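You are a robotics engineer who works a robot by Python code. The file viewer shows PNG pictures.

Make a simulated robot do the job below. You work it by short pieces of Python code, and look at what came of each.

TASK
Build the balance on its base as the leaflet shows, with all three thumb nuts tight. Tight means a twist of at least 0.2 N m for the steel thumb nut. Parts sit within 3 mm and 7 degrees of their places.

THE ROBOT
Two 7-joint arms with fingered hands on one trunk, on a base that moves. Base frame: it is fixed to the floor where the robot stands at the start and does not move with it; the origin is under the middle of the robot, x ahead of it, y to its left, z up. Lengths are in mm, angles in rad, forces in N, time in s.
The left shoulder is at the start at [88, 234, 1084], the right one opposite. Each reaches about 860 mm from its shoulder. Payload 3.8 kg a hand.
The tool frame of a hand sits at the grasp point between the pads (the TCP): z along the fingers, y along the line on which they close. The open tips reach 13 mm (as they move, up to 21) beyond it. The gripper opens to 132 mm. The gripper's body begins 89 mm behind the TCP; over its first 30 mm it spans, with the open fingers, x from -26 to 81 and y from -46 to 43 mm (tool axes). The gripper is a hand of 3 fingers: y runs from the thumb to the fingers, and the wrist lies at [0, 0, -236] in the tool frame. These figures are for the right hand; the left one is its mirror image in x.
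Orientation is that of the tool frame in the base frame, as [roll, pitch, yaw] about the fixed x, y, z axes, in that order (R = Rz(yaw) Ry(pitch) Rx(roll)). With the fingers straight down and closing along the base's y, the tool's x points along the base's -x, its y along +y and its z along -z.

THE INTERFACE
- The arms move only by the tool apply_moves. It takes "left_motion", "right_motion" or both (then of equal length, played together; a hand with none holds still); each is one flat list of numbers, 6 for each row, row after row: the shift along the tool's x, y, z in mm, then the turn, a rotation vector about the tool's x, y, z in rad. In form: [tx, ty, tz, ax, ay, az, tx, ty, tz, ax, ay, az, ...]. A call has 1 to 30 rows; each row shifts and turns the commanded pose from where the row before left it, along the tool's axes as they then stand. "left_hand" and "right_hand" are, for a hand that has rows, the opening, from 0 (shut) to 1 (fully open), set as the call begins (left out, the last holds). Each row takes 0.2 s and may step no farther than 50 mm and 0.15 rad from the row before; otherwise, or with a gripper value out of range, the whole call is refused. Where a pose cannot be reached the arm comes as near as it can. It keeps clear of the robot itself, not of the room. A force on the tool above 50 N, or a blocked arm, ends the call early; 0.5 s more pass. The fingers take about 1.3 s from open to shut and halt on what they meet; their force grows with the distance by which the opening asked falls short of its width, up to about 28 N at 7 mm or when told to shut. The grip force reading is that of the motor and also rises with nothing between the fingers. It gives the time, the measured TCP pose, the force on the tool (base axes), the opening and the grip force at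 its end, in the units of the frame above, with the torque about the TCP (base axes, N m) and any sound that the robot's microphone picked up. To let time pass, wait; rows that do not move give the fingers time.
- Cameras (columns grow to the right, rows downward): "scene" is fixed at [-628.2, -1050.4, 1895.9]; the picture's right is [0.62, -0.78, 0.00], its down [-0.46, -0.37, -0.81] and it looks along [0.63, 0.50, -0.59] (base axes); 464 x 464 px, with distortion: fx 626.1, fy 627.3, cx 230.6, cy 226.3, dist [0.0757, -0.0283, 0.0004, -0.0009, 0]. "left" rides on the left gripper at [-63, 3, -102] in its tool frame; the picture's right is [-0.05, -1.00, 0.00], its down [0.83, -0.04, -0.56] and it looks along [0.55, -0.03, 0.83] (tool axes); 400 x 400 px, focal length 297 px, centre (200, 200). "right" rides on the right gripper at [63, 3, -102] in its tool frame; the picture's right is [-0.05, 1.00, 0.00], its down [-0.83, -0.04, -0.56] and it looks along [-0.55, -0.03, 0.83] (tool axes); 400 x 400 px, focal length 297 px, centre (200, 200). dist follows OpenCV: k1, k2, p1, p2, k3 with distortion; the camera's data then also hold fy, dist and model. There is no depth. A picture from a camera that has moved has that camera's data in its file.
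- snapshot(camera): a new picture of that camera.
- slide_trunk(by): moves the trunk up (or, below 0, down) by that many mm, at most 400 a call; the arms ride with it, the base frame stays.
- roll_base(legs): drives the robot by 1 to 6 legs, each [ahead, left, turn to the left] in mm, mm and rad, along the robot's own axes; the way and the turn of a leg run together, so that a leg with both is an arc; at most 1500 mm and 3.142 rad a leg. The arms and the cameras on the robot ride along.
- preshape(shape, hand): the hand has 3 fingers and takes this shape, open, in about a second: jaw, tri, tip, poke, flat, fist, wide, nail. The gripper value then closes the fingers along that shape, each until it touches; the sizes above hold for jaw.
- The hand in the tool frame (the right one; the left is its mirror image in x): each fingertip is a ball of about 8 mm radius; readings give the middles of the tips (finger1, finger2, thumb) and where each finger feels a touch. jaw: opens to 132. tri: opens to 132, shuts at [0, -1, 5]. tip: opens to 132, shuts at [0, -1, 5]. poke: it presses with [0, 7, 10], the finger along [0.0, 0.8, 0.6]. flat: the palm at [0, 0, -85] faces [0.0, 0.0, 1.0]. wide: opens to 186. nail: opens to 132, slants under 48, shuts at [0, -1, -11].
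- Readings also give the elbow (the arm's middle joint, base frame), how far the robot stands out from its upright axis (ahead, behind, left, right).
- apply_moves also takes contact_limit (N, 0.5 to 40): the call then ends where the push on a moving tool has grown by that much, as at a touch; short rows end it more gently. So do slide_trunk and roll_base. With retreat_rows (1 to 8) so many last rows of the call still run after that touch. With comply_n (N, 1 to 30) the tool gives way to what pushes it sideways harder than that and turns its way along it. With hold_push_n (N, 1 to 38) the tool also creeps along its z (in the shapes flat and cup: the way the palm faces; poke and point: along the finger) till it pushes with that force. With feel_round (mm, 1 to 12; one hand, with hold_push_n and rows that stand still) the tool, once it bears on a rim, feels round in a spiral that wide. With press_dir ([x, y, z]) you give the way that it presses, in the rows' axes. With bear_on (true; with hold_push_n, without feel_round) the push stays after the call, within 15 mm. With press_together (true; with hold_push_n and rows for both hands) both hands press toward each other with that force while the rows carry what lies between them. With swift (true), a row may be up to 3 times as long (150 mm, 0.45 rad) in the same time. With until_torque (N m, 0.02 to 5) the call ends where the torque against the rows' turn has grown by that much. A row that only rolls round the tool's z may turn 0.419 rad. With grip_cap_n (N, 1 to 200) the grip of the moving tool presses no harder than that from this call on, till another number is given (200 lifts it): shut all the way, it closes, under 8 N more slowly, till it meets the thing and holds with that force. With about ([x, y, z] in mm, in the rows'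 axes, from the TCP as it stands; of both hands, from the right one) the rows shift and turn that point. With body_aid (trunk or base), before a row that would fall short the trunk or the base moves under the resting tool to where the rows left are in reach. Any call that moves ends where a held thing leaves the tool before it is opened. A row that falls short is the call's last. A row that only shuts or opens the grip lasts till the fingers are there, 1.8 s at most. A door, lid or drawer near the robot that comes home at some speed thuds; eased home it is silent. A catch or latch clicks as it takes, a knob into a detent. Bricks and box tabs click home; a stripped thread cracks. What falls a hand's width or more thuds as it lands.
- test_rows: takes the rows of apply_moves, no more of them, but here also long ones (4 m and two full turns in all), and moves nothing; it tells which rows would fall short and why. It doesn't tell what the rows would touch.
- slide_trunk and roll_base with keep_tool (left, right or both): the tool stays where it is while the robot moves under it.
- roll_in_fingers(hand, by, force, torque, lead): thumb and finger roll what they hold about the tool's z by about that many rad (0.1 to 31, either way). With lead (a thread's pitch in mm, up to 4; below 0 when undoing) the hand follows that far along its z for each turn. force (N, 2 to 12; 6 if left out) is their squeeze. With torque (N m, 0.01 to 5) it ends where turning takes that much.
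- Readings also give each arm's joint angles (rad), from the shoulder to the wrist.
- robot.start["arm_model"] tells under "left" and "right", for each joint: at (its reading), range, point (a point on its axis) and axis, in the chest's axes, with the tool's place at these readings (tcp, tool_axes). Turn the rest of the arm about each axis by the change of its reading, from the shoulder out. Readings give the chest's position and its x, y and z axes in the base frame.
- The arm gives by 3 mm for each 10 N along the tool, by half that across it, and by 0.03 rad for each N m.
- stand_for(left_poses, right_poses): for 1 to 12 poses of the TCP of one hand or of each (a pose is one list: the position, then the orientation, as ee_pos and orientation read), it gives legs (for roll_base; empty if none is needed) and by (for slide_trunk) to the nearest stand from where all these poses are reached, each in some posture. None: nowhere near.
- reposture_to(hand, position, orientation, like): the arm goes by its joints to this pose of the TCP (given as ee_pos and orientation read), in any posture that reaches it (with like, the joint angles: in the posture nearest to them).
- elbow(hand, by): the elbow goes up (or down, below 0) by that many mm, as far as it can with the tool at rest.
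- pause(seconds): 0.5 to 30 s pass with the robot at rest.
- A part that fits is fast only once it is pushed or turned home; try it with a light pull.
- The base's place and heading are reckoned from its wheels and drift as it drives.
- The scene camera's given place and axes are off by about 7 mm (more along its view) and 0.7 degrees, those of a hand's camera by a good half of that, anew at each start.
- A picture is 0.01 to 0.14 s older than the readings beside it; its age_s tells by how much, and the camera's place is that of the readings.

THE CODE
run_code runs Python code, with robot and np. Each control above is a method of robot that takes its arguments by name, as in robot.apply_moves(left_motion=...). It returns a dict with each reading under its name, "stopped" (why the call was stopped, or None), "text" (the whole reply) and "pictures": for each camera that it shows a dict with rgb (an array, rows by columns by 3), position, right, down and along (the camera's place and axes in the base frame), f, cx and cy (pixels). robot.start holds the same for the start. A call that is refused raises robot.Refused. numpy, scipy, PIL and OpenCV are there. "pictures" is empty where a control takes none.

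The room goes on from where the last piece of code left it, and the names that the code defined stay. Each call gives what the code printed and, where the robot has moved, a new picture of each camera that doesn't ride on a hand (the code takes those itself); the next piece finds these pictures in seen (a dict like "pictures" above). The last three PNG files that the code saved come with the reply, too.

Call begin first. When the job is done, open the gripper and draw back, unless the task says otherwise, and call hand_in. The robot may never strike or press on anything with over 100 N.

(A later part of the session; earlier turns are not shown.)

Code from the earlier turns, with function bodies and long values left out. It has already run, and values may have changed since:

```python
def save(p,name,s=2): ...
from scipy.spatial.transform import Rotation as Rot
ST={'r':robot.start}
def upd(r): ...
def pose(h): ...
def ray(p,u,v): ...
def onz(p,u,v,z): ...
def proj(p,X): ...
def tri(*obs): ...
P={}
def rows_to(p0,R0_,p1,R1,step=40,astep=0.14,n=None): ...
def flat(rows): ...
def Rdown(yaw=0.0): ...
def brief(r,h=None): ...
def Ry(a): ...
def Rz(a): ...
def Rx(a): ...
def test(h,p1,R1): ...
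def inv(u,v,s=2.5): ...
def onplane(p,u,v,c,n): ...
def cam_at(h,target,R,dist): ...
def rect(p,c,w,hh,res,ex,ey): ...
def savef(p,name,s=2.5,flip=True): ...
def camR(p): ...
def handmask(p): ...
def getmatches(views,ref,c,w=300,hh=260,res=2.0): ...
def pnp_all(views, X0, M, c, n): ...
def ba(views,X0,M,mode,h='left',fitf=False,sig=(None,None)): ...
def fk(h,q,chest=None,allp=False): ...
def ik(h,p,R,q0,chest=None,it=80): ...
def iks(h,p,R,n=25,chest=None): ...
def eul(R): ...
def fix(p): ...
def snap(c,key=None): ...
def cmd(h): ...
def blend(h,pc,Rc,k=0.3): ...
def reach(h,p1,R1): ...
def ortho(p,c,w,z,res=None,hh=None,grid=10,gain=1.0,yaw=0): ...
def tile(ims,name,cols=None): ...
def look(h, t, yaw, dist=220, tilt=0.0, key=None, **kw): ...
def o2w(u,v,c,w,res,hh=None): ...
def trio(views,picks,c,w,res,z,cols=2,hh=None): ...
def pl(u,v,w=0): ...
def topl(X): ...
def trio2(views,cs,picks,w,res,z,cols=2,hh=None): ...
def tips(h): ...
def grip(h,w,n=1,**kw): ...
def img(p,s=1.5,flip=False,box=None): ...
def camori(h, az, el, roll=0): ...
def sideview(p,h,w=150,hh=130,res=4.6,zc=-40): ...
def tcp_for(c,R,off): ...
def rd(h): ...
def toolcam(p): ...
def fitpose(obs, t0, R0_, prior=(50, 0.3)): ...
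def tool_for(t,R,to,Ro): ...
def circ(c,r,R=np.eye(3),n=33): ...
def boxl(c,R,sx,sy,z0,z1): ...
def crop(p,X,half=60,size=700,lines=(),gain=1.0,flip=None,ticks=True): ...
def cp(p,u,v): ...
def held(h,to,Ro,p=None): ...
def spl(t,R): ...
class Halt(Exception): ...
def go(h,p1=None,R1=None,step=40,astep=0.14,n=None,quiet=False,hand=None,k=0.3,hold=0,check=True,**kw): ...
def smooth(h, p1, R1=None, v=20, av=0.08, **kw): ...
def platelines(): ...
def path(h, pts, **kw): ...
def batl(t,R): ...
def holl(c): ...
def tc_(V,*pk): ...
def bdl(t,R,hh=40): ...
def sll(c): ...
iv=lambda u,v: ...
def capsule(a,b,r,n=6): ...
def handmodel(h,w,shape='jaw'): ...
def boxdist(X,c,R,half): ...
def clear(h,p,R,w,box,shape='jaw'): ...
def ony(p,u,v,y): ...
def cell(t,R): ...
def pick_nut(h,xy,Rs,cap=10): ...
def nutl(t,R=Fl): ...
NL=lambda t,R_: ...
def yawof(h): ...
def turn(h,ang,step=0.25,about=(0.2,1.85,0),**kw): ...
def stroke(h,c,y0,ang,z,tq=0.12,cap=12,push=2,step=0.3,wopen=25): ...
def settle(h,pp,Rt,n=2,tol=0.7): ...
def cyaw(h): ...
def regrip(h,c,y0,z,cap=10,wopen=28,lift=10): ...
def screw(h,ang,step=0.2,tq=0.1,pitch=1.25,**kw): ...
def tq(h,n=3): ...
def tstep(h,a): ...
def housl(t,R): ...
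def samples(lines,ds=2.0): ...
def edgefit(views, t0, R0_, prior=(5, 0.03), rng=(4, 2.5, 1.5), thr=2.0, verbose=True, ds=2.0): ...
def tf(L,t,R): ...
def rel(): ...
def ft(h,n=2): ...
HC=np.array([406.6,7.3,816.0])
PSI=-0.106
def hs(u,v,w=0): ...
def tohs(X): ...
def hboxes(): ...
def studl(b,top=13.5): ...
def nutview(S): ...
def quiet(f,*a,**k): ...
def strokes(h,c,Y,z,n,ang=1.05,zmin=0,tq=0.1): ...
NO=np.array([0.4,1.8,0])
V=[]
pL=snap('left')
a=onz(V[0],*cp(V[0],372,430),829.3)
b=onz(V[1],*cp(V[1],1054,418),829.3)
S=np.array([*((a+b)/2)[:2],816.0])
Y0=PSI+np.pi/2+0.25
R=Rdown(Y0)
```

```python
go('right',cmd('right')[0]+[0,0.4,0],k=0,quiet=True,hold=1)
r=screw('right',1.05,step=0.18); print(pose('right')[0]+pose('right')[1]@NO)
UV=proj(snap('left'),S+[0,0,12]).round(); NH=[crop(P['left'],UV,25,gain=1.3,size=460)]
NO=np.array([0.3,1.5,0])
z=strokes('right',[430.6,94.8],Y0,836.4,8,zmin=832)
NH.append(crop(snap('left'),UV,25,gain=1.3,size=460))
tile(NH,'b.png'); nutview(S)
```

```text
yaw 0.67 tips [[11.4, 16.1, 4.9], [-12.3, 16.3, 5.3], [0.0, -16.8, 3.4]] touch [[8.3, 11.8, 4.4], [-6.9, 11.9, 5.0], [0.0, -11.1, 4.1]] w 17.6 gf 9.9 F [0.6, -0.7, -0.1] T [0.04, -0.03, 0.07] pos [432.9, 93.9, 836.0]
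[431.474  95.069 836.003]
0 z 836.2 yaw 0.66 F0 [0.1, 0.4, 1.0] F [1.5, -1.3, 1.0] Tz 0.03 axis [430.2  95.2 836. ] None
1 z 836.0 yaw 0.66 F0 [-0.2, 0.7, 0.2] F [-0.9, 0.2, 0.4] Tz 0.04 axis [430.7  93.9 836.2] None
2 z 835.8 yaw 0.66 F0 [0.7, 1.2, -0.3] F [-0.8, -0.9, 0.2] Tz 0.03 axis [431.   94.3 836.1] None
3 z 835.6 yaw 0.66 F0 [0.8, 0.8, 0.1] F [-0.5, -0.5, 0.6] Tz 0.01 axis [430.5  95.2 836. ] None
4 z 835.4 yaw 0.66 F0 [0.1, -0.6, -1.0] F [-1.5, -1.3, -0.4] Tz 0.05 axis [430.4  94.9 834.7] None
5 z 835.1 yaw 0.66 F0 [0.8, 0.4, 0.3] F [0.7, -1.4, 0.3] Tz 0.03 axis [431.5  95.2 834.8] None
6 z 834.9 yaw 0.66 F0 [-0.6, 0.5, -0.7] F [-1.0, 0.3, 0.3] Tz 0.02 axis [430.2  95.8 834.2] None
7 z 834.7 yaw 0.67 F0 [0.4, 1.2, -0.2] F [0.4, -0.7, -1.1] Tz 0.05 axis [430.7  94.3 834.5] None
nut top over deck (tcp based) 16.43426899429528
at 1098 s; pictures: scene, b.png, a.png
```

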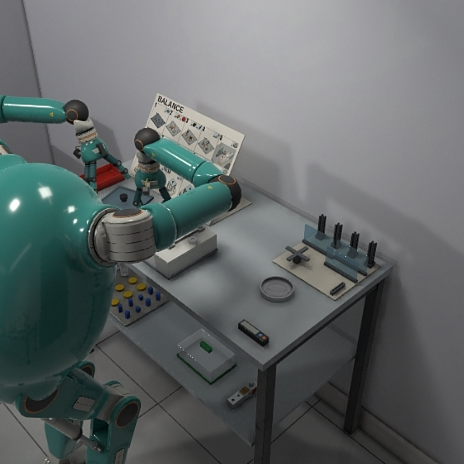

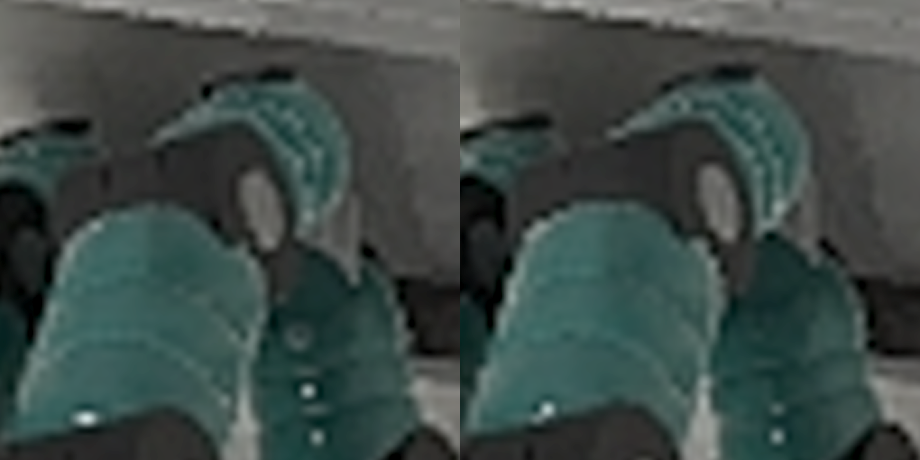

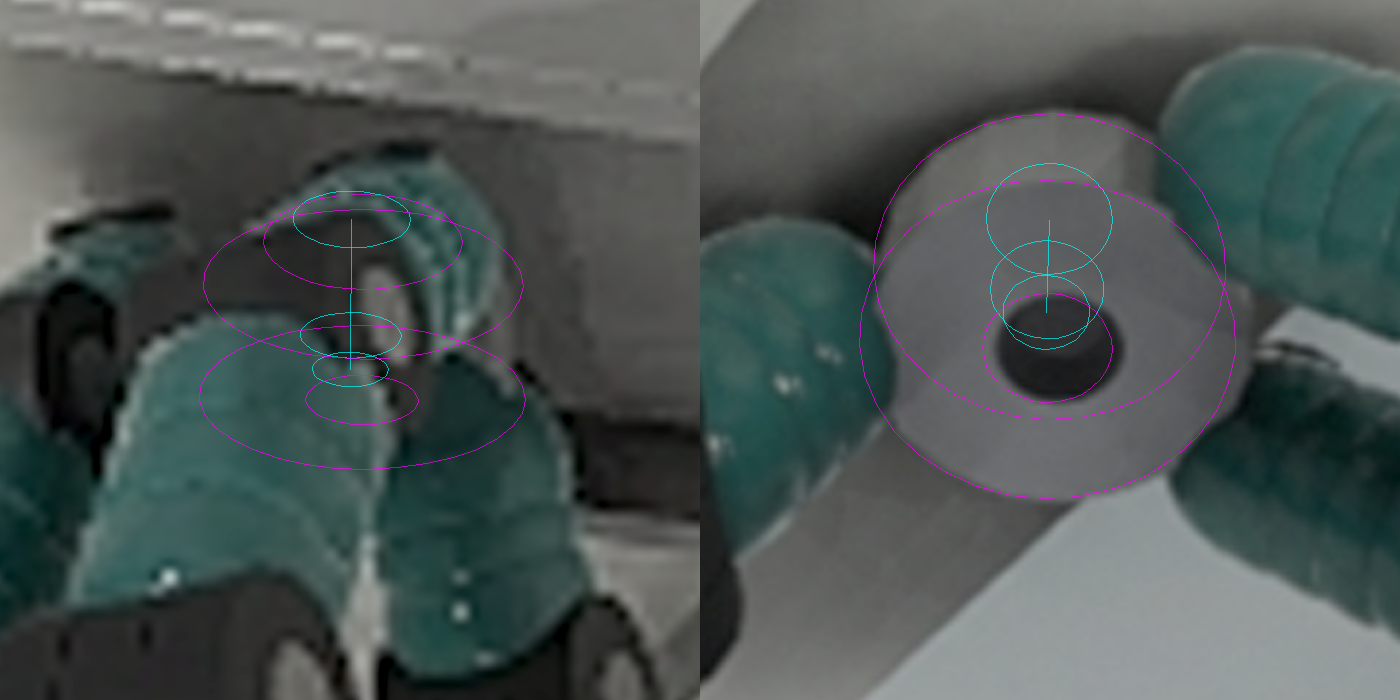

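```python
z=strokes('right',[430.6,94.9],Y0,834.6,18,zmin=831.9)
nutview(S)
```

```text
0 z 834.4 yaw 0.67 F0 [0.1, 0.6, -0.2] F [-1.0, -1.4, -0.1] Tz 0.06 axis [429.7  93.2 834.1] None
1 z 834.2 yaw 0.66 F0 [0.4, -0.5, -0.6] F [-0.4, -0.6, -0.4] Tz 0.04 axis [430.   93.6 833.7] None
2 z 834.0 yaw 0.67 F0 [1.0, -0.6, 0.0] F [0.0, -0.7, 0.3] Tz 0.02 axis [431.4  94.4 833.4] None
3 z 833.8 yaw 0.67 F0 [-2.7, 1.8, -0.2] F [-1.6, 0.3, -0.1] Tz 0.03 axis [429.4  95.8 834.7] None
4 z 833.6 yaw 0.66 F0 [-1.6, 0.1, 0.4] F [-2.2, -1.5, -0.2] Tz 0.07 axis [431.1  94.5 833.4] None
5 z 833.3 yaw 0.67 F0 [0.8, 0.7, -0.6] F [-1.0, -1.2, 0.6] Tz -0.01 axis [430.7  93.7 834.4] None
6 z 833.1 yaw 0.66 F0 [1.8, 0.3, 0.7] F [2.2, -1.2, 0.5] Tz -0.02 axis [431.4  95.7 832.3] None
7 z 832.9 yaw 0.66 F0 [0.8, -0.5, 0.1] F [-0.3, -1.4, 0.0] Tz 0.03 axis [431.7  93.1 833.5] None
8 z 832.7 yaw 0.66 F0 [0.4, -0.4, 0.3] F [-2.7, -1.6, -0.3] Tz 0.03 axis [431.   94.2 833.6] None
9 z 832.5 yaw 0.66 F0 [0.2, 0.4, -0.2] F [-0.1, 0.2, -0.2] Tz 0.02 axis [430.2  95.  832.5] None
10 z 832.3 yaw 0.66 F0 [-0.6, 1.0, 0.1] F [-0.4, -1.7, 0.0] Tz 0.01 axis [431.   95.8 832.5] None
11 z 832.1 yaw 0.66 F0 [0.5, 0.2, -0.3] F [-0.7, 0.0, -0.1] Tz 0.04 axis [430.1  95.2 832.5] None
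12 z 831.9 yaw 0.66 F0 [-1.8, -1.1, -0.3] F [-2.1, -2.3, 0.0] Tz 0.02 axis [430.   93.4 832.2] None
13 z 831.7 yaw 0.67 F0 [-0.4, 0.2, -0.1] F [-1.7, -1.0, -0.5] Tz 0.03 axis [430.2  94.9 833. ] None
14 z 831.5 yaw 0.67 F0 [1.7, 0.7, -0.8] F [-0.6, 0.4, 0.2] Tz 0.05 axis [431.1  95.5 832.2] None
15 z 831.3 yaw 0.67 F0 [0.7, 0.3, -1.1] F [-1.4, -1.3, -0.4] Tz 0.09 axis [431.5  93.9 833.1] None
16 z 831.0 yaw 1.19 F0 [-0.7, -0.4, 0.0] F [-0.7, -0.4, 0.0] Tz 0.06 axis [431.   93.1 828.5] stopped in row 4 (right hand): the torque grew by the amount asked; the commanded pose is now the measured one
nut top over deck (tcp based) 11.667320078838657
at 1232 s; pictures: scene, a.png
```

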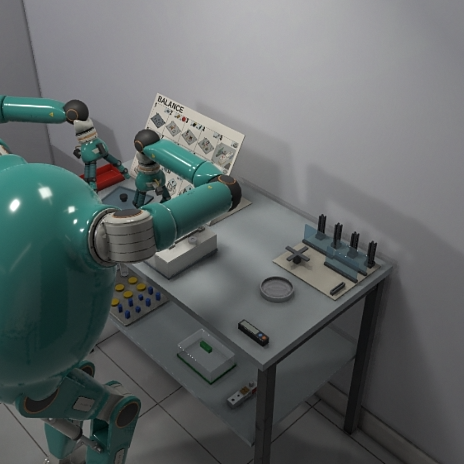

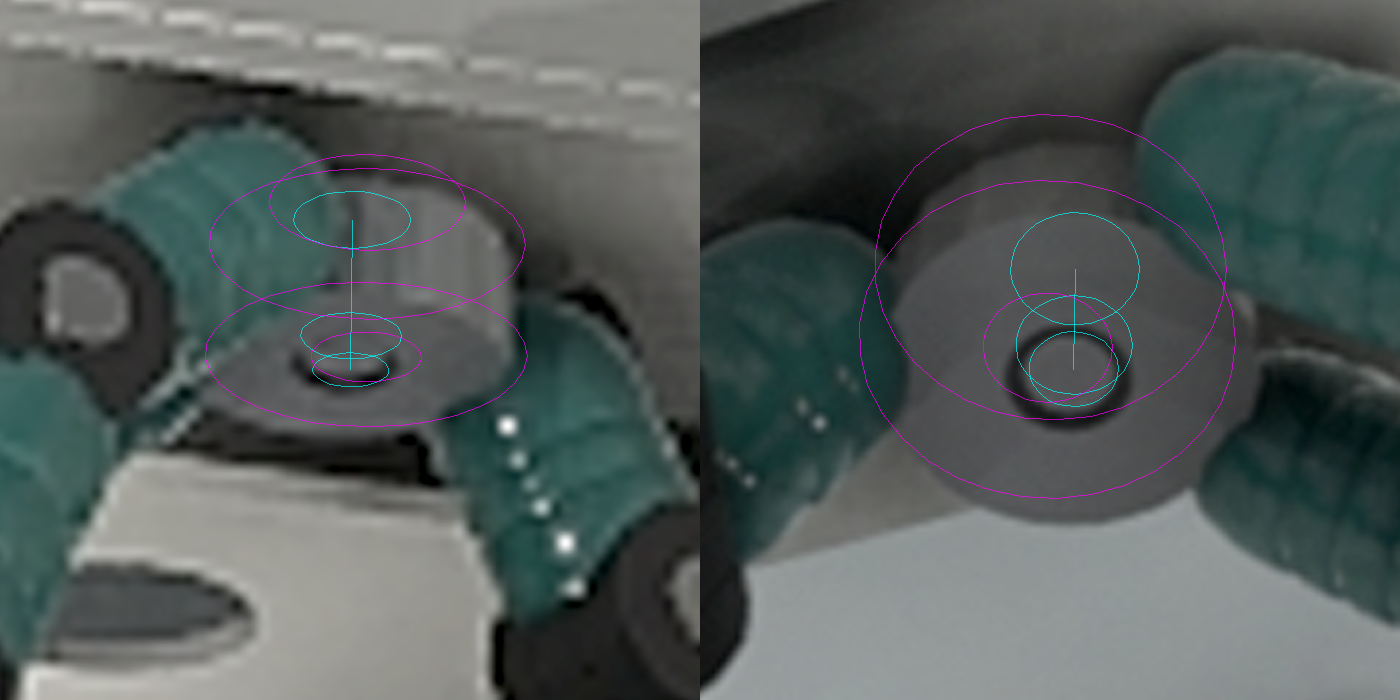

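```python
regrip('right',[430.5,94.8],Y0,831.7,lift=7)
grip('right',0,n=3,grip_cap_n=28); rd('right')
print(tq('right'))
for i in range(10):
    T=tstep('right',0.1)
    if T>0.29 or np.linalg.norm(ST['last']['right_force'])>7: break
print(tq('right',6))
nutview(S)
```

```text
settled [-0.241  0.188  0.   ]
regrip tips [[12.6, 17.6, 4.9], [-12.1, 17.3, 4.5], [0.5, -17.7, 4.0]] touch [[8.8, 12.5, 5.1], [-8.2, 11.3, 5.5], [-0.2, -12.0, 3.9]] w 19.2 gf 7.6 F [0.0, -0.6, 0.0] T [0.02, 0.02, -0.01] pos [432.0, 95.2, 832.0]
tips [[12.0, 16.5, 4.7], [-11.8, 15.7, 4.1], [0.5, -15.4, 2.5]] touch [[9.5, 11.8, 4.0], [-9.1, 11.1, 3.4], [-0.2, -10.8, 3.5]] w 18.8 gf 28.2 F [0.8, 0.8, 0.0] T [-0.03, 0.02, -0.03] pos [432.2, 95.3, 831.6]
[0.003 0.007 0.   ]
yaw 1.614 Tz 0.145 F [0.0, 0.8, 0.2] gf 27.9 []
yaw 1.520 Tz 0.140 F [0.4, 0.4, 0.6] gf 28.1 []
yaw 1.418 Tz 0.140 F [-0.1, -0.3, -2.3] gf 27.8 []
yaw 1.322 Tz 0.185 F [-0.7, 0.0, 0.1] gf 27.6 []
yaw 1.221 Tz 0.215 F [0.3, -0.7, -0.4] gf 27.8 []
yaw 1.123 Tz 0.250 F [3.8, 0.4, -0.1] gf 28.1 []
yaw 1.023 Tz 0.240 F [2.2, -2.0, -1.3] gf 28.0 []
yaw 0.925 Tz 0.290 F [2.0, -2.2, -2.7] gf 28.5 []
[0.032 0.025 0.278]
nut top over deck (tcp based) 14.27533609615682
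at 1259 s; pictures: scene, a.png
```

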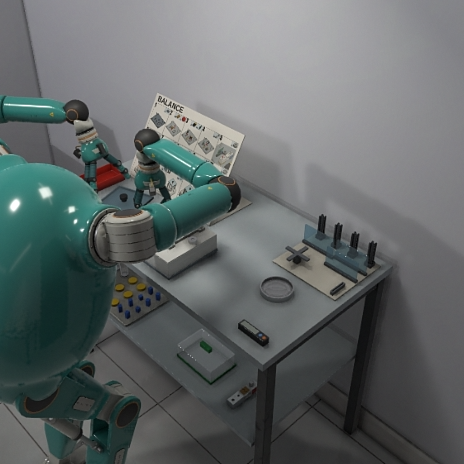

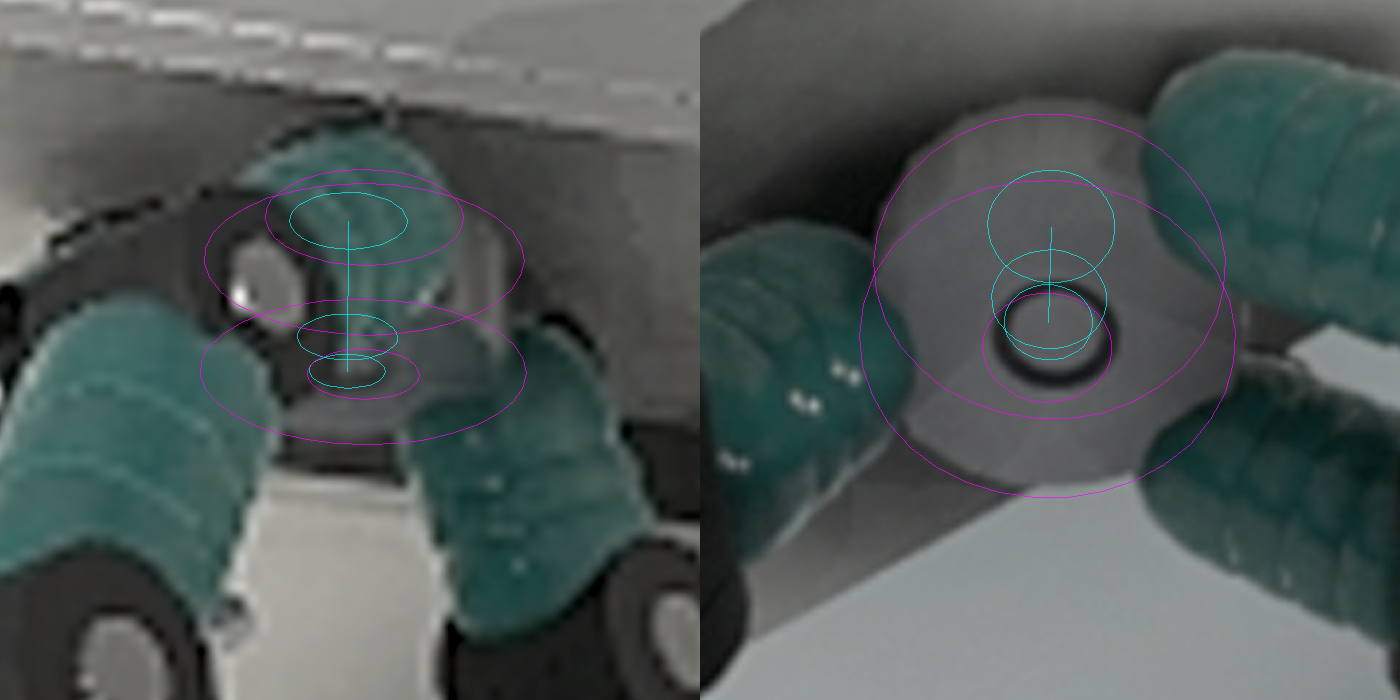

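```python
tstep('right',0.1); print(tq('right',6))
tstep('right',-0.04)
grip('right',28,n=1); rd('right')
go('right',cmd('right')[0]+[0,0,15],step=5,quiet=True)
smooth('right',cmd('right')[0]+[0,0,60])
pL=snap('left')
smooth('right',hs(15,20,110),Rdown(2.0),av=0.12)
upd(robot.preshape(shape='jaw',hand='right'))
H2=look('right',hs(15,0,0),np.pi-0.1,dist=260,tilt=0.35)
HM=housl(np.zeros(3),np.eye(3)); HM=HM[:1]+HM[-8:]+HM[6:7]
t,R=edgefit([(H2,HM)],HC,Rz(PSI),prior=(3,np.array([0.003,0.003,0.02])),ds=1.5)
tile([crop(H2,[200,200],200,lines=[housl(t,R)]),crop(pL,hs(0,90,0),100)],'a.png')
```

```text
yaw 0.827 Tz 0.305 F [0.3, -0.5, 0.3] gf 28.3 []
[0.033 0.05  0.302]
yaw 0.864 Tz 0.220 F [2.0, -1.8, -0.1] gf 28.2 []
tips [[11.7, 21.5, 5.5], [-11.5, 22.1, 5.7], [0.3, -23.2, 4.0]] touch None w 28.4 gf 0.0 F [0.2, 1.4, -0.8] T [0.0, -0.03, 0.0] pos [432.0, 93.8, 831.2]
right pos [432.5, 92.9, 907.3] ori [-3.141, 0.0, -2.284] F [0.1, -0.4, -0.2] T [0.0, 0.0, -0.01] w 28.4 gf 0.1
right pos [424.1, 26.7, 925.9] ori [-3.138, 0.006, -1.145] F [-0.6, 0.2, -0.1] T [-0.01, -0.01, 0.0] w 28.4 gf 0.1
edgefit [405.872   6.826 816.926] [ 0.001 -0.001  0.001] n 1198 med 0.25
at 1276 s; pictures: scene, a.png
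```

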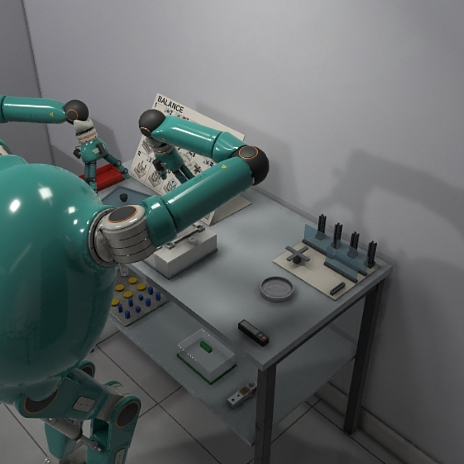

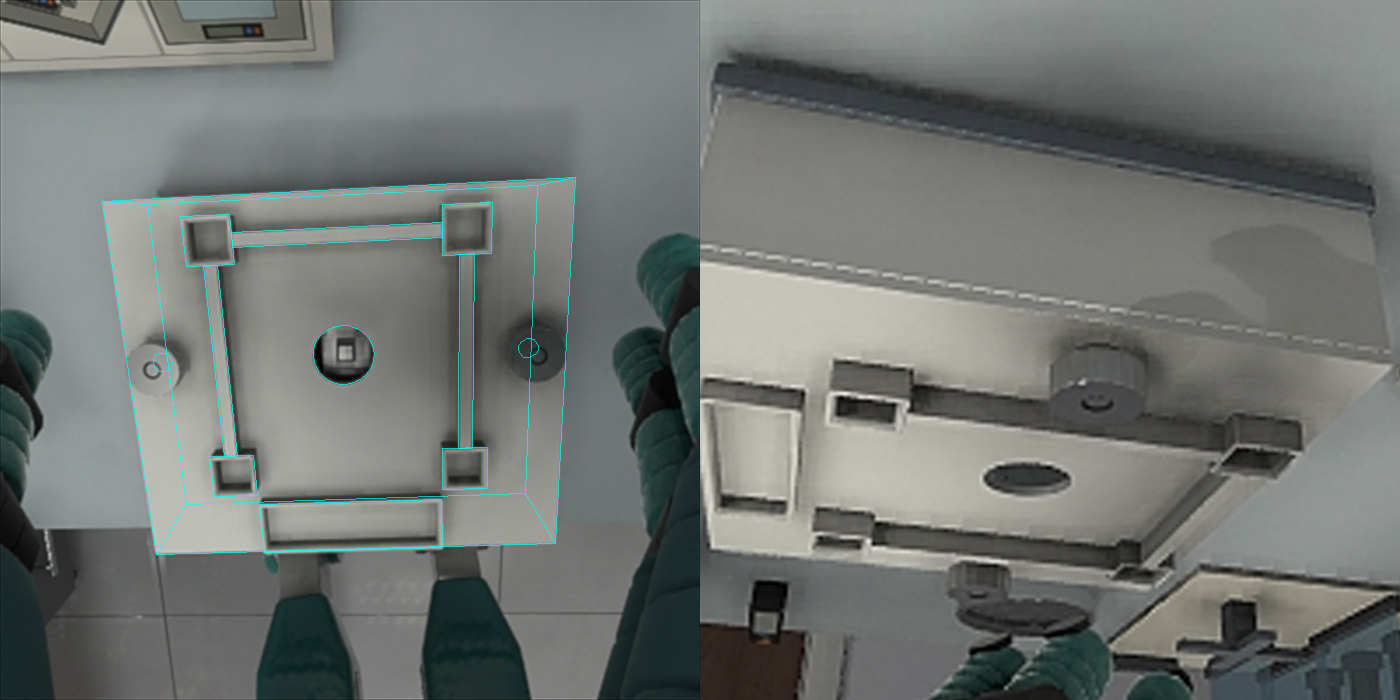

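```python
HC=np.array([406.2,7.0,816.0]); PSI=-0.1055
for yw in (np.pi/2-0.12,3*np.pi/2-0.12):
    print(reach('right',[285,-396,770],Rdown(yw)))
print({k:v for k,v in ST['r'].items() if 'chest' in k or 'base' in k or 'stand' in k or 'joint' in k})
print([ (j['range']) for j in robot.start['arm_model']['right']['joints']] if 'joints' in robot.start['arm_model']['right'] else robot.start['arm_model']['right'])
```

```text
(True, 'every row is in reach')
(True, 'every row is in reach')
{'left_joint angles': [1.117, 1.606, -0.559, 2.265, -1.286, 1.196, 1.054], 'right_joint angles': [2.107, 0.829, -1.216, 2.068, -1.681, 1.696, 0.22], 'stands out': [497.0, 280.0, 606.0, 376.0], 'chest position': [39.2, 29.1, 1079.5], 'chest axes': [[0.8975, -0.0028, -0.4411], [0.0032, 1.0, 0.0], [0.4411, -0.0014, 0.8975]], "left joints allow a turn about the tool's z of": [4.014, -1.92], "right joints allow a turn about the tool's z of": [2.793, -3.142]}
{'at': [-0.71401, 1.68442, 1.8511, 2.13454, -0.98768, 2.00992, 2.30052], 'range': [[-1.15192, 2.96706], [-0.40143, 2.56563], [-2.56563, 2.56563], [0.03491, 2.51327], [-2.86234, 2.86234], [-2.00713, 2.00713], [-3.00197, 3.00197]], 'point': [[20.0, -173.9, 0.0], [6.6, -241.4, 4.8], [-5.1, -336.2, 19.9], [-20.3, -554.7, 82.1], [22.2, -520.2, 165.4], [105.4, -398.1, 303.7], [130.2, -398.1, 254.6]], 'axis': [[0.0, -0.9553, 0.2955], [-0.7557, 0.1935, 0.6257], [-0.1213, -0.9802, 0.1567], [-0.9042, 0.1742, 0.3899], [0.4109, 0.6035, 0.6833], [-0.595, 0.7454, -0.3006], [0.4505, -0.0004, -0.8928]], 'slides': [False, False, False, False, False, False, False], 'tcp': [211.9, -398.2, 92.7], 'tool_axes': [[-0.8928, 0.0001, -0.4505], [0.0003, 1.0, -0.0003], [0.4505, -0.0004, -0.8928]]}
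at 1276 s; pictures: scene
```

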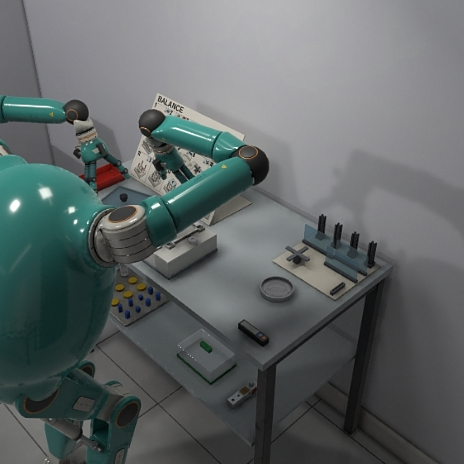

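```python
smooth('right',[420,-200,930],Rdown(2.4),v=30,av=0.12)
Rd=Rdown(np.pi/2-0.12)
smooth('right',[370,-396,890],Rd,v=30,av=0.12)
print(ST['r']['right_joint angles'])
for z in (860,830,800,770): print(z,reach('right',[285,-396,z],Rd))
D1=snap('right')
crop(D1,[200,200],200,size=900,gain=1.3).save('a.png')
```

```text
right pos [418.6, -199.6, 930.4] ori [3.138, -0.004, -0.744] F [0.5, -0.5, 0.2] T [0.0, 0.0, 0.04] w 131.0 gf 0.1
right pos [370.0, -396.5, 890.7] ori [-3.141, 0.002, -1.69] F [-0.1, 0.2, -0.3] T [-0.02, 0.01, 0.0] w 131.0 gf 0.0
[1.637, 2.066, -1.234, 2.162, -1.297, 1.36, 0.625]
860 (True, 'every row is in reach')
830 (True, 'every row is in reach')
800 (True, 'every row is in reach')
770 (True, 'every row is in reach')
at 1281 s; pictures: scene, a.png
```

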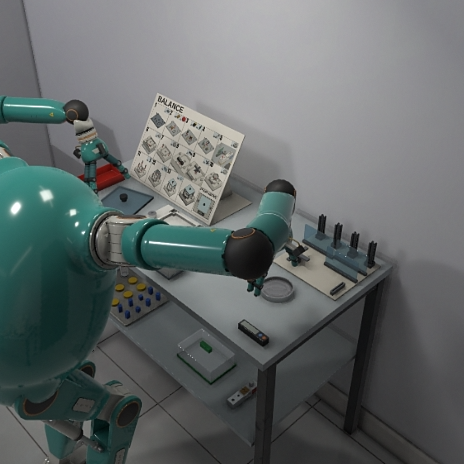

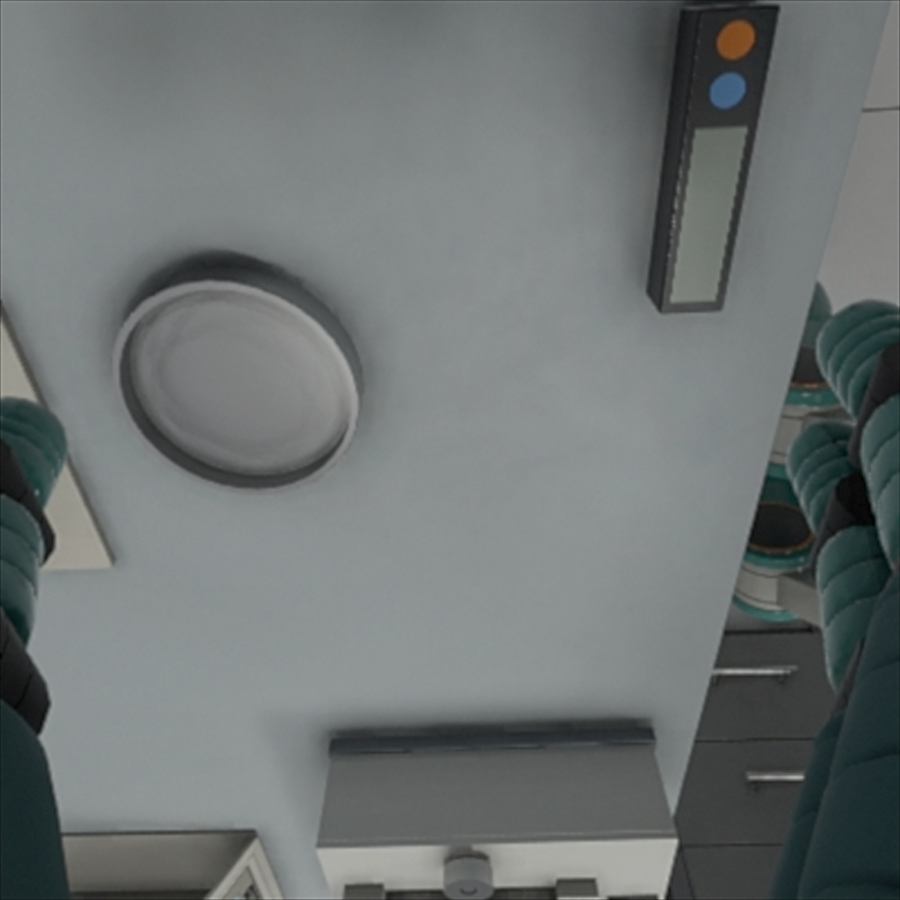

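```python
grip('right',50,n=1)
smooth('right',[287,-400,825],Rd,v=20)
print(ST['r']['right_joint angles'])
D2=snap('right')
def displ(t,R,a=22,b=88,h=20): return boxl(t,R,a,b,-h,0)
t0=np.array([285.3,-398.3,769.5]); 
t,R=edgefit([(D1,displ(np.zeros(3),np.eye(3))[:1]),(D2,displ(np.zeros(3),np.eye(3))[:1])],t0,Rz(-0.12),prior=(4,np.array([0.002,0.002,0.05])),ds=1,rng=(6,3,1.5))
DT,DR=t,R
tile([crop(D1,t,90,lines=[displ(t,R)],gain=1.6),crop(D2,t,120,lines=[displ(t,R)],gain=1.6)],'a.png')
```

```text
right pos [287.6, -397.4, 825.1] ori [-3.141, 0.0, -1.689] F [0.7, 1.0, 0.1] T [0.03, -0.02, 0.0] w 49.8 gf 0.0
[1.562, 2.257, -1.48, 2.412, -1.463, 1.075, 0.634]
edgefit [ 283.393 -398.332  769.712] [ 0.001 -0.001 -0.004] n 365 med 0.32
at 1286 s; pictures: scene, a.png
```

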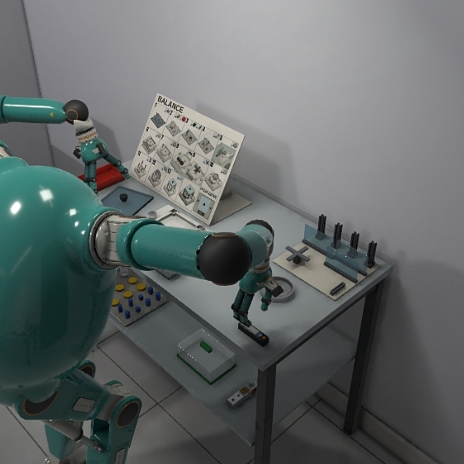

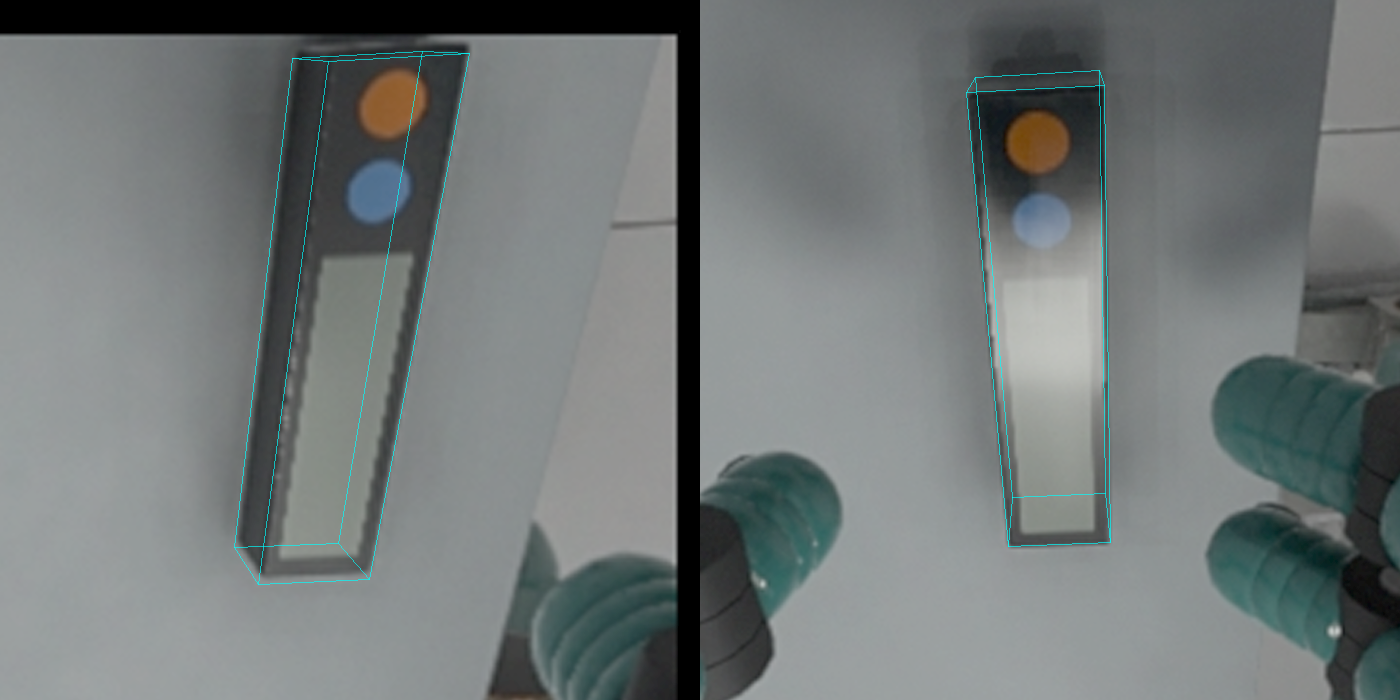

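```python
smooth('right',[284,-440,800],Rd,v=20)
D3=snap('right')
tile([crop(D2,DT+[-5,-44,-10],35,gain=2.2),crop(D3,DT+[-5,-44,-10],60,gain=2.0,lines=[displ(DT,DR)])],'a.png')
```

```text
right pos [283.4, -440.8, 799.6] ori [3.14, 0.001, -1.689] F [0.5, -0.1, 0.2] T [0.01, 0.01, 0.01] w 49.8 gf 0.0
at 1287 s; pictures: scene, a.png
```

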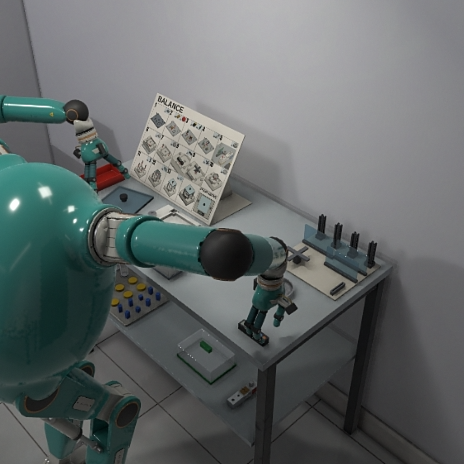

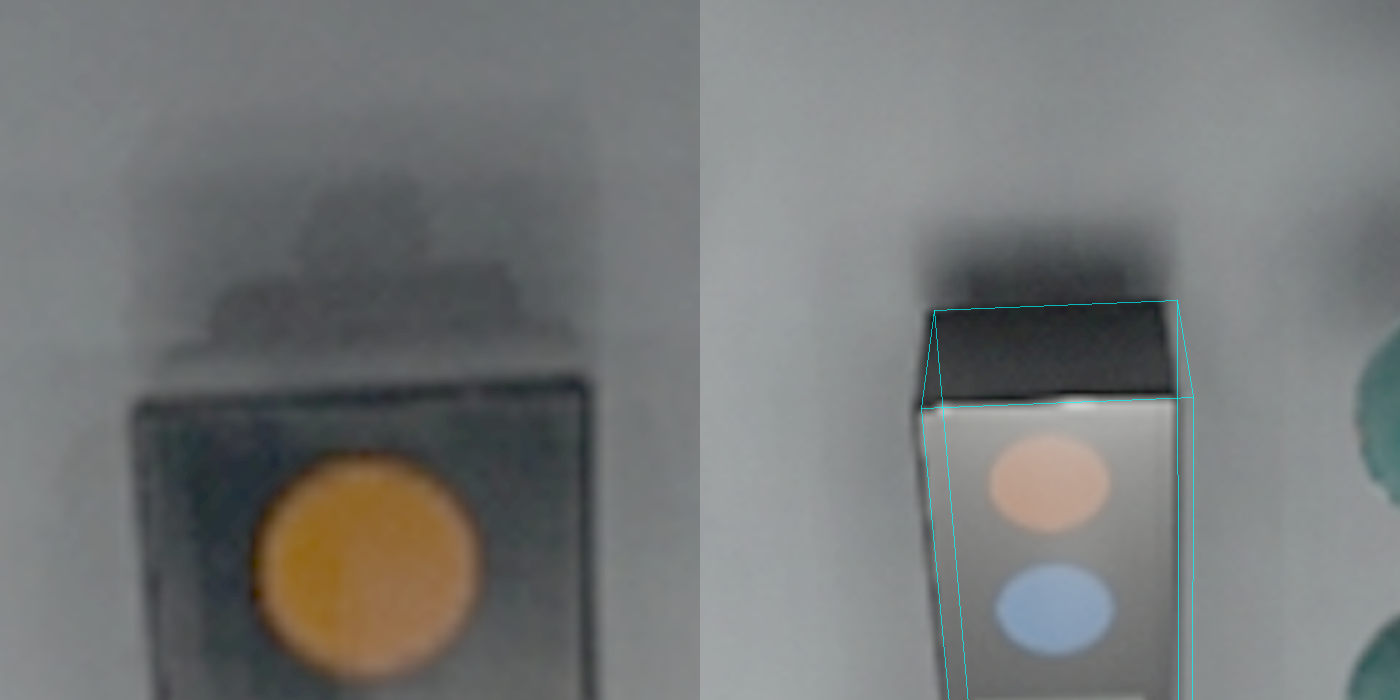

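```python
Rd=Rdown(np.pi/2-0.124); DT=np.array([284.0,-398.3,769.6])
pp=tcp_for(DT,Rd,[0,-0.5,0])
smooth('right',pp+[0,0,25],Rd,v=15,right_hand=38/132)
settle('right',pp+[0,0,12],Rd)
r=go('right',cmd('right')[0]+[0,0,-12.5],step=3,contact_limit=3,k=0)
grip('right',0,n=4,grip_cap_n=6); rd('right')
grip('right',0,n=3,grip_cap_n=15); rd('right')
go('right',cmd('right')[0]+[0,0,20],step=4,hold=2); rd('right')
ph=snap('right'); t0,R0h=ph['tcpf']
t,R=edgefit([(ph,displ(np.zeros(3),np.eye(3))[:1])],t0+R0h@[0,-0.5,-0.5],R0h@Rd.T@Rz(-0.124),prior=(np.array([3,3,1.5]),0.05),ds=1,rng=(6,3,1.5))
to=R0h.T@(t-t0); Ro=R0h.T@R; print(to,Rot.from_matrix(R@Rz(0.124)).as_rotvec())
crop(ph,[200,200],200,size=1000,lines=[displ(t,R)],gain=1.6).save('a.png')
```

```text
right pos [283.8, -398.2, 794.5] ori [3.14, 0.002, -1.699] F [0.1, -0.9, -0.6] T [0.05, 0.01, 0.0] w 37.3 gf 0.0
settled [ 0.696 -0.062  0.7  ]
right pos [283.5, -397.3, 769.7] ori [3.14, 0.002, -1.699] F [0.0, 0.1, -0.5] T [0.01, 0.01, 0.03] w 37.3 gf 0.1
tips [[12.2, 18.2, 4.3], [-11.9, 17.4, 5.2], [-0.1, -16.5, 4.1]] touch [[10.3, 12.1, 4.8], [-12.1, 12.5, 4.7], [0.7, -10.5, 5.1]] w 17.8 gf 5.8 F [-0.3, -0.1, -0.5] T [0.0, 0.01, -0.01] pos [283.6, -397.5, 769.7]
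tips [[12.3, 17.3, 5.5], [-11.9, 17.4, 5.2], [0.8, -15.8, 3.7]] touch [[11.6, 11.4, 5.0], [-12.2, 11.9, 4.5], [0.0, -10.1, 4.5]] w 17.8 gf 14.7 F [-0.4, 0.4, -0.4] T [0.0, -0.01, 0.0] pos [283.6, -397.4, 769.7]
right pos [283.6, -397.5, 789.6] ori [3.14, 0.002, -1.699] F [-0.2, -0.4, -0.6] T [0.0, 0.01, 0.03] w 17.8 gf 15.2
tips [[12.3, 17.3, 5.5], [-11.9, 17.4, 5.2], [0.8, -15.8, 3.7]] touch [[10.9, 11.2, 5.1], [-11.4, 12.3, 5.1], [0.2, -10.5, 4.2]] w 17.8 gf 15.2 F [-0.2, -0.4, -0.6] T [0.0, 0.01, 0.03] pos [283.6, -397.5, 789.6]
edgefit [ 282.708 -398.313  789.946] [ 0.024 -0.014  0.008] n 202 med 0.18
[ 0.97   1.062 -0.366] [ 0.024 -0.015  0.005]
at 1294 s; pictures: scene, a.png
```

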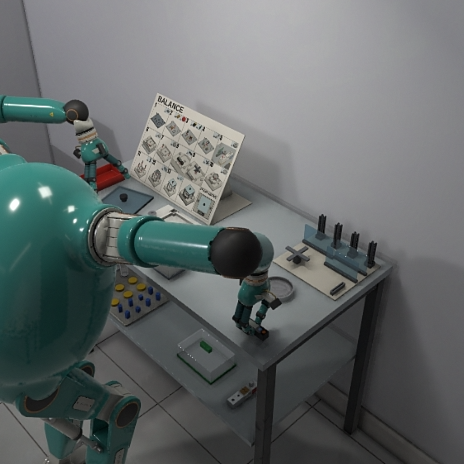

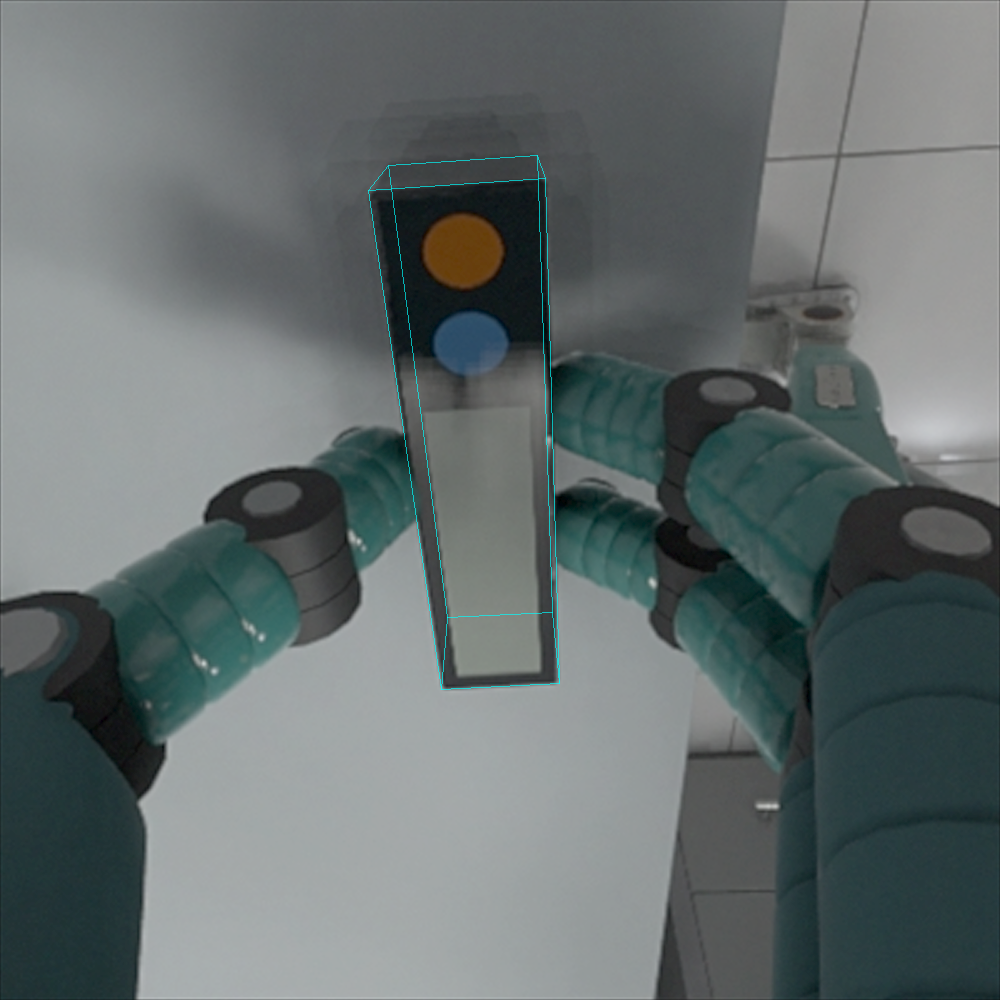

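```python
to=np.array([0.6,0.9,0.0]); Ro=Ro
smooth('right',[330,-380,880],v=20)
PK=hs(-75.6,0,0)
pt,Rt=tool_for(PK+[0,0,20+35],Rz(PSI),to,pose('right')[1].T@Rz(-0.119))
smooth('right',[345,-150,885],Rt,v=25)
smooth('right',pt,Rt,v=25)
print(ST['r']['right_joint angles'])
Rl=camori('left',-np.pi/2+PSI,0.35); pl_=cam_at('left',PK+[0,0,10],Rl,260); print(pl_,reach('left',pl_,Rl))
smooth('left',pl_,Rl)
pL=snap('left'); pr=snap('right'); t,R=held('right',to,Ro,pr)
pk=boxl(PK,Rz(PSI),28,94,0,6)+boxl(PK,Rz(PSI),23,89,0,6)[:1]
tile([crop(pr,[200,170],170,lines=[pk,displ(t,R)],gain=1.2),crop(pL,PK+[0,0,25],70,lines=[pk,displ(t,R)],gain=1.2)],'a.png')
```

```text
right pos [329.4, -378.3, 881.0] ori [3.14, 0.002, -1.699] F [-0.7, 0.0, -1.3] T [0.03, -0.02, -0.03] w 17.7 gf 15.0
right pos [345.5, -149.2, 883.0] ori [-3.14, -0.004, -1.682] F [1.0, 0.1, -0.1] T [0.02, 0.0, 0.0] w 17.7 gf 15.3
right pos [331.1, 15.3, 870.0] ori [3.141, 0.004, -1.681] F [-0.1, 0.0, -0.1] T [0.01, 0.0, -0.02] w 17.7 gf 15.9
[1.97, 0.744, -1.29, 2.218, -1.518, 1.539, 2.012]
[340.824 147.692 870.091] (True, 'every row is in reach')
left pos [341.0, 148.5, 870.8] ori [-3.141, -0.63, -1.672] F [0.6, 0.5, 1.3] T [-0.03, 0.01, -0.01] w 131.2 gf 0.0
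at 1304 s; pictures: scene, a.png
```

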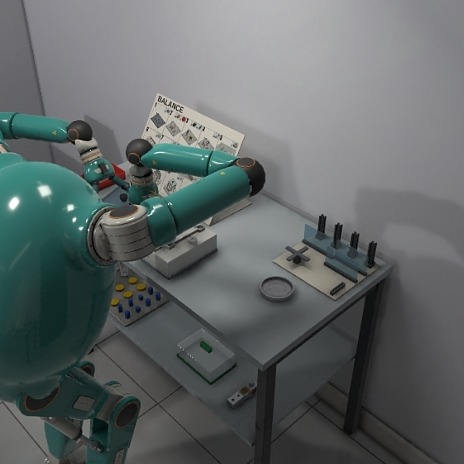

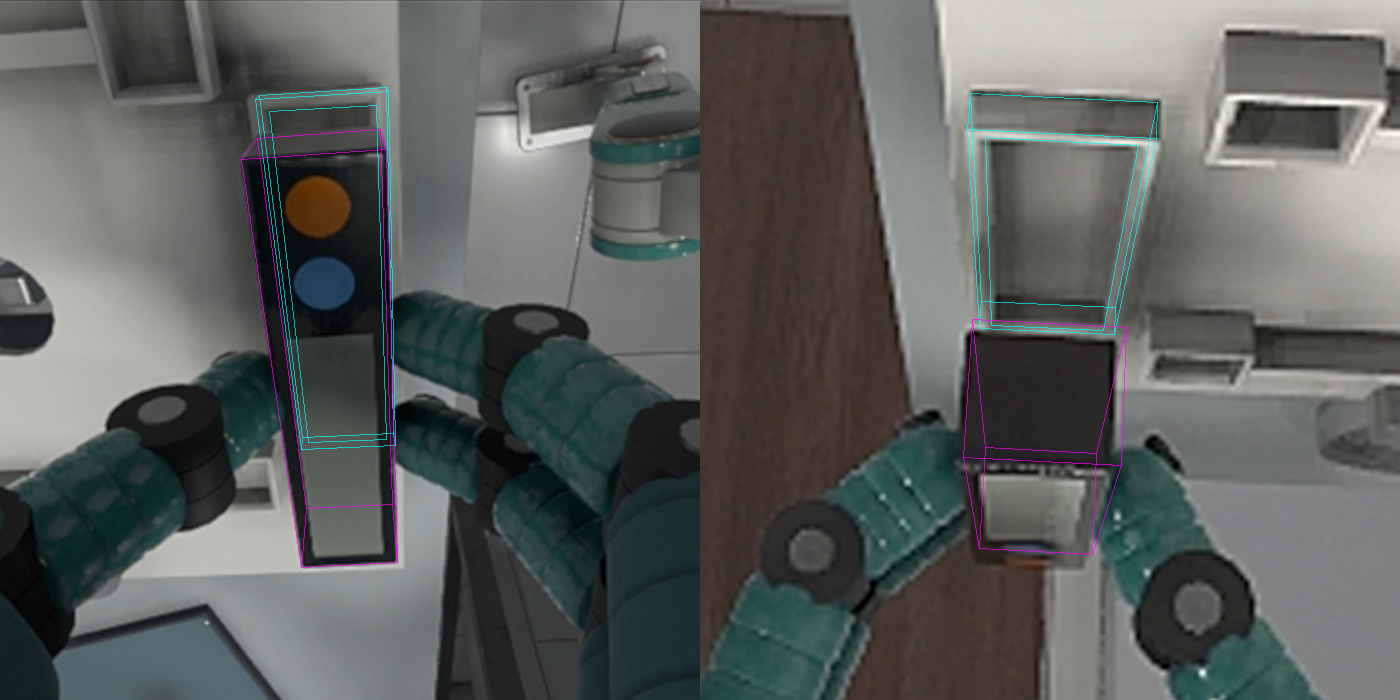

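```python
PKL=boxl(np.zeros(3),np.eye(3),28,94,0,6); PKL=PKL[:1]+boxl(np.zeros(3),np.eye(3),24,90,0,6)[:1]
smooth('right',cmd('right')[0]+[1.2,0,-25],v=8)
def dview():
    pL=snap('left'); pr=snap('right'); t,R=held('right',to,Ro,pr); print('disp in housing',tohs(t)-[-75.6,0,20],Rot.from_matrix(Rz(-PSI)@R).as_rotvec())
    pk=boxl(PK,Rz(PSI),28,94,0,6)+boxl(PK,Rz(PSI),24,90,0,6)[:1]
    tile([crop(pr,PK+Rz(PSI)@[0,-40,6],60,lines=[pk,displ(t,R)],gain=1.3),crop(pL,PK+Rz(PSI)@[0,44,14],40,lines=[pk,displ(t,R)],gain=1.2),crop(pr,PK+Rz(PSI)@[0,-40,6],60,gain=1.3),crop(pL,PK+Rz(PSI)@[0,44,14],40,gain=1.2)],'a.png',2)
dview()
```

```text
right pos [331.4, 15.7, 846.1] ori [3.141, 0.004, -1.681] F [-0.6, -0.3, -0.3] T [-0.03, 0.0, 0.0] w 17.7 gf 14.7
disp in housing [-1.474 -0.569  9.387] [ 0.03  -0.01   0.004]
at 1306 s; pictures: scene, a.png
```

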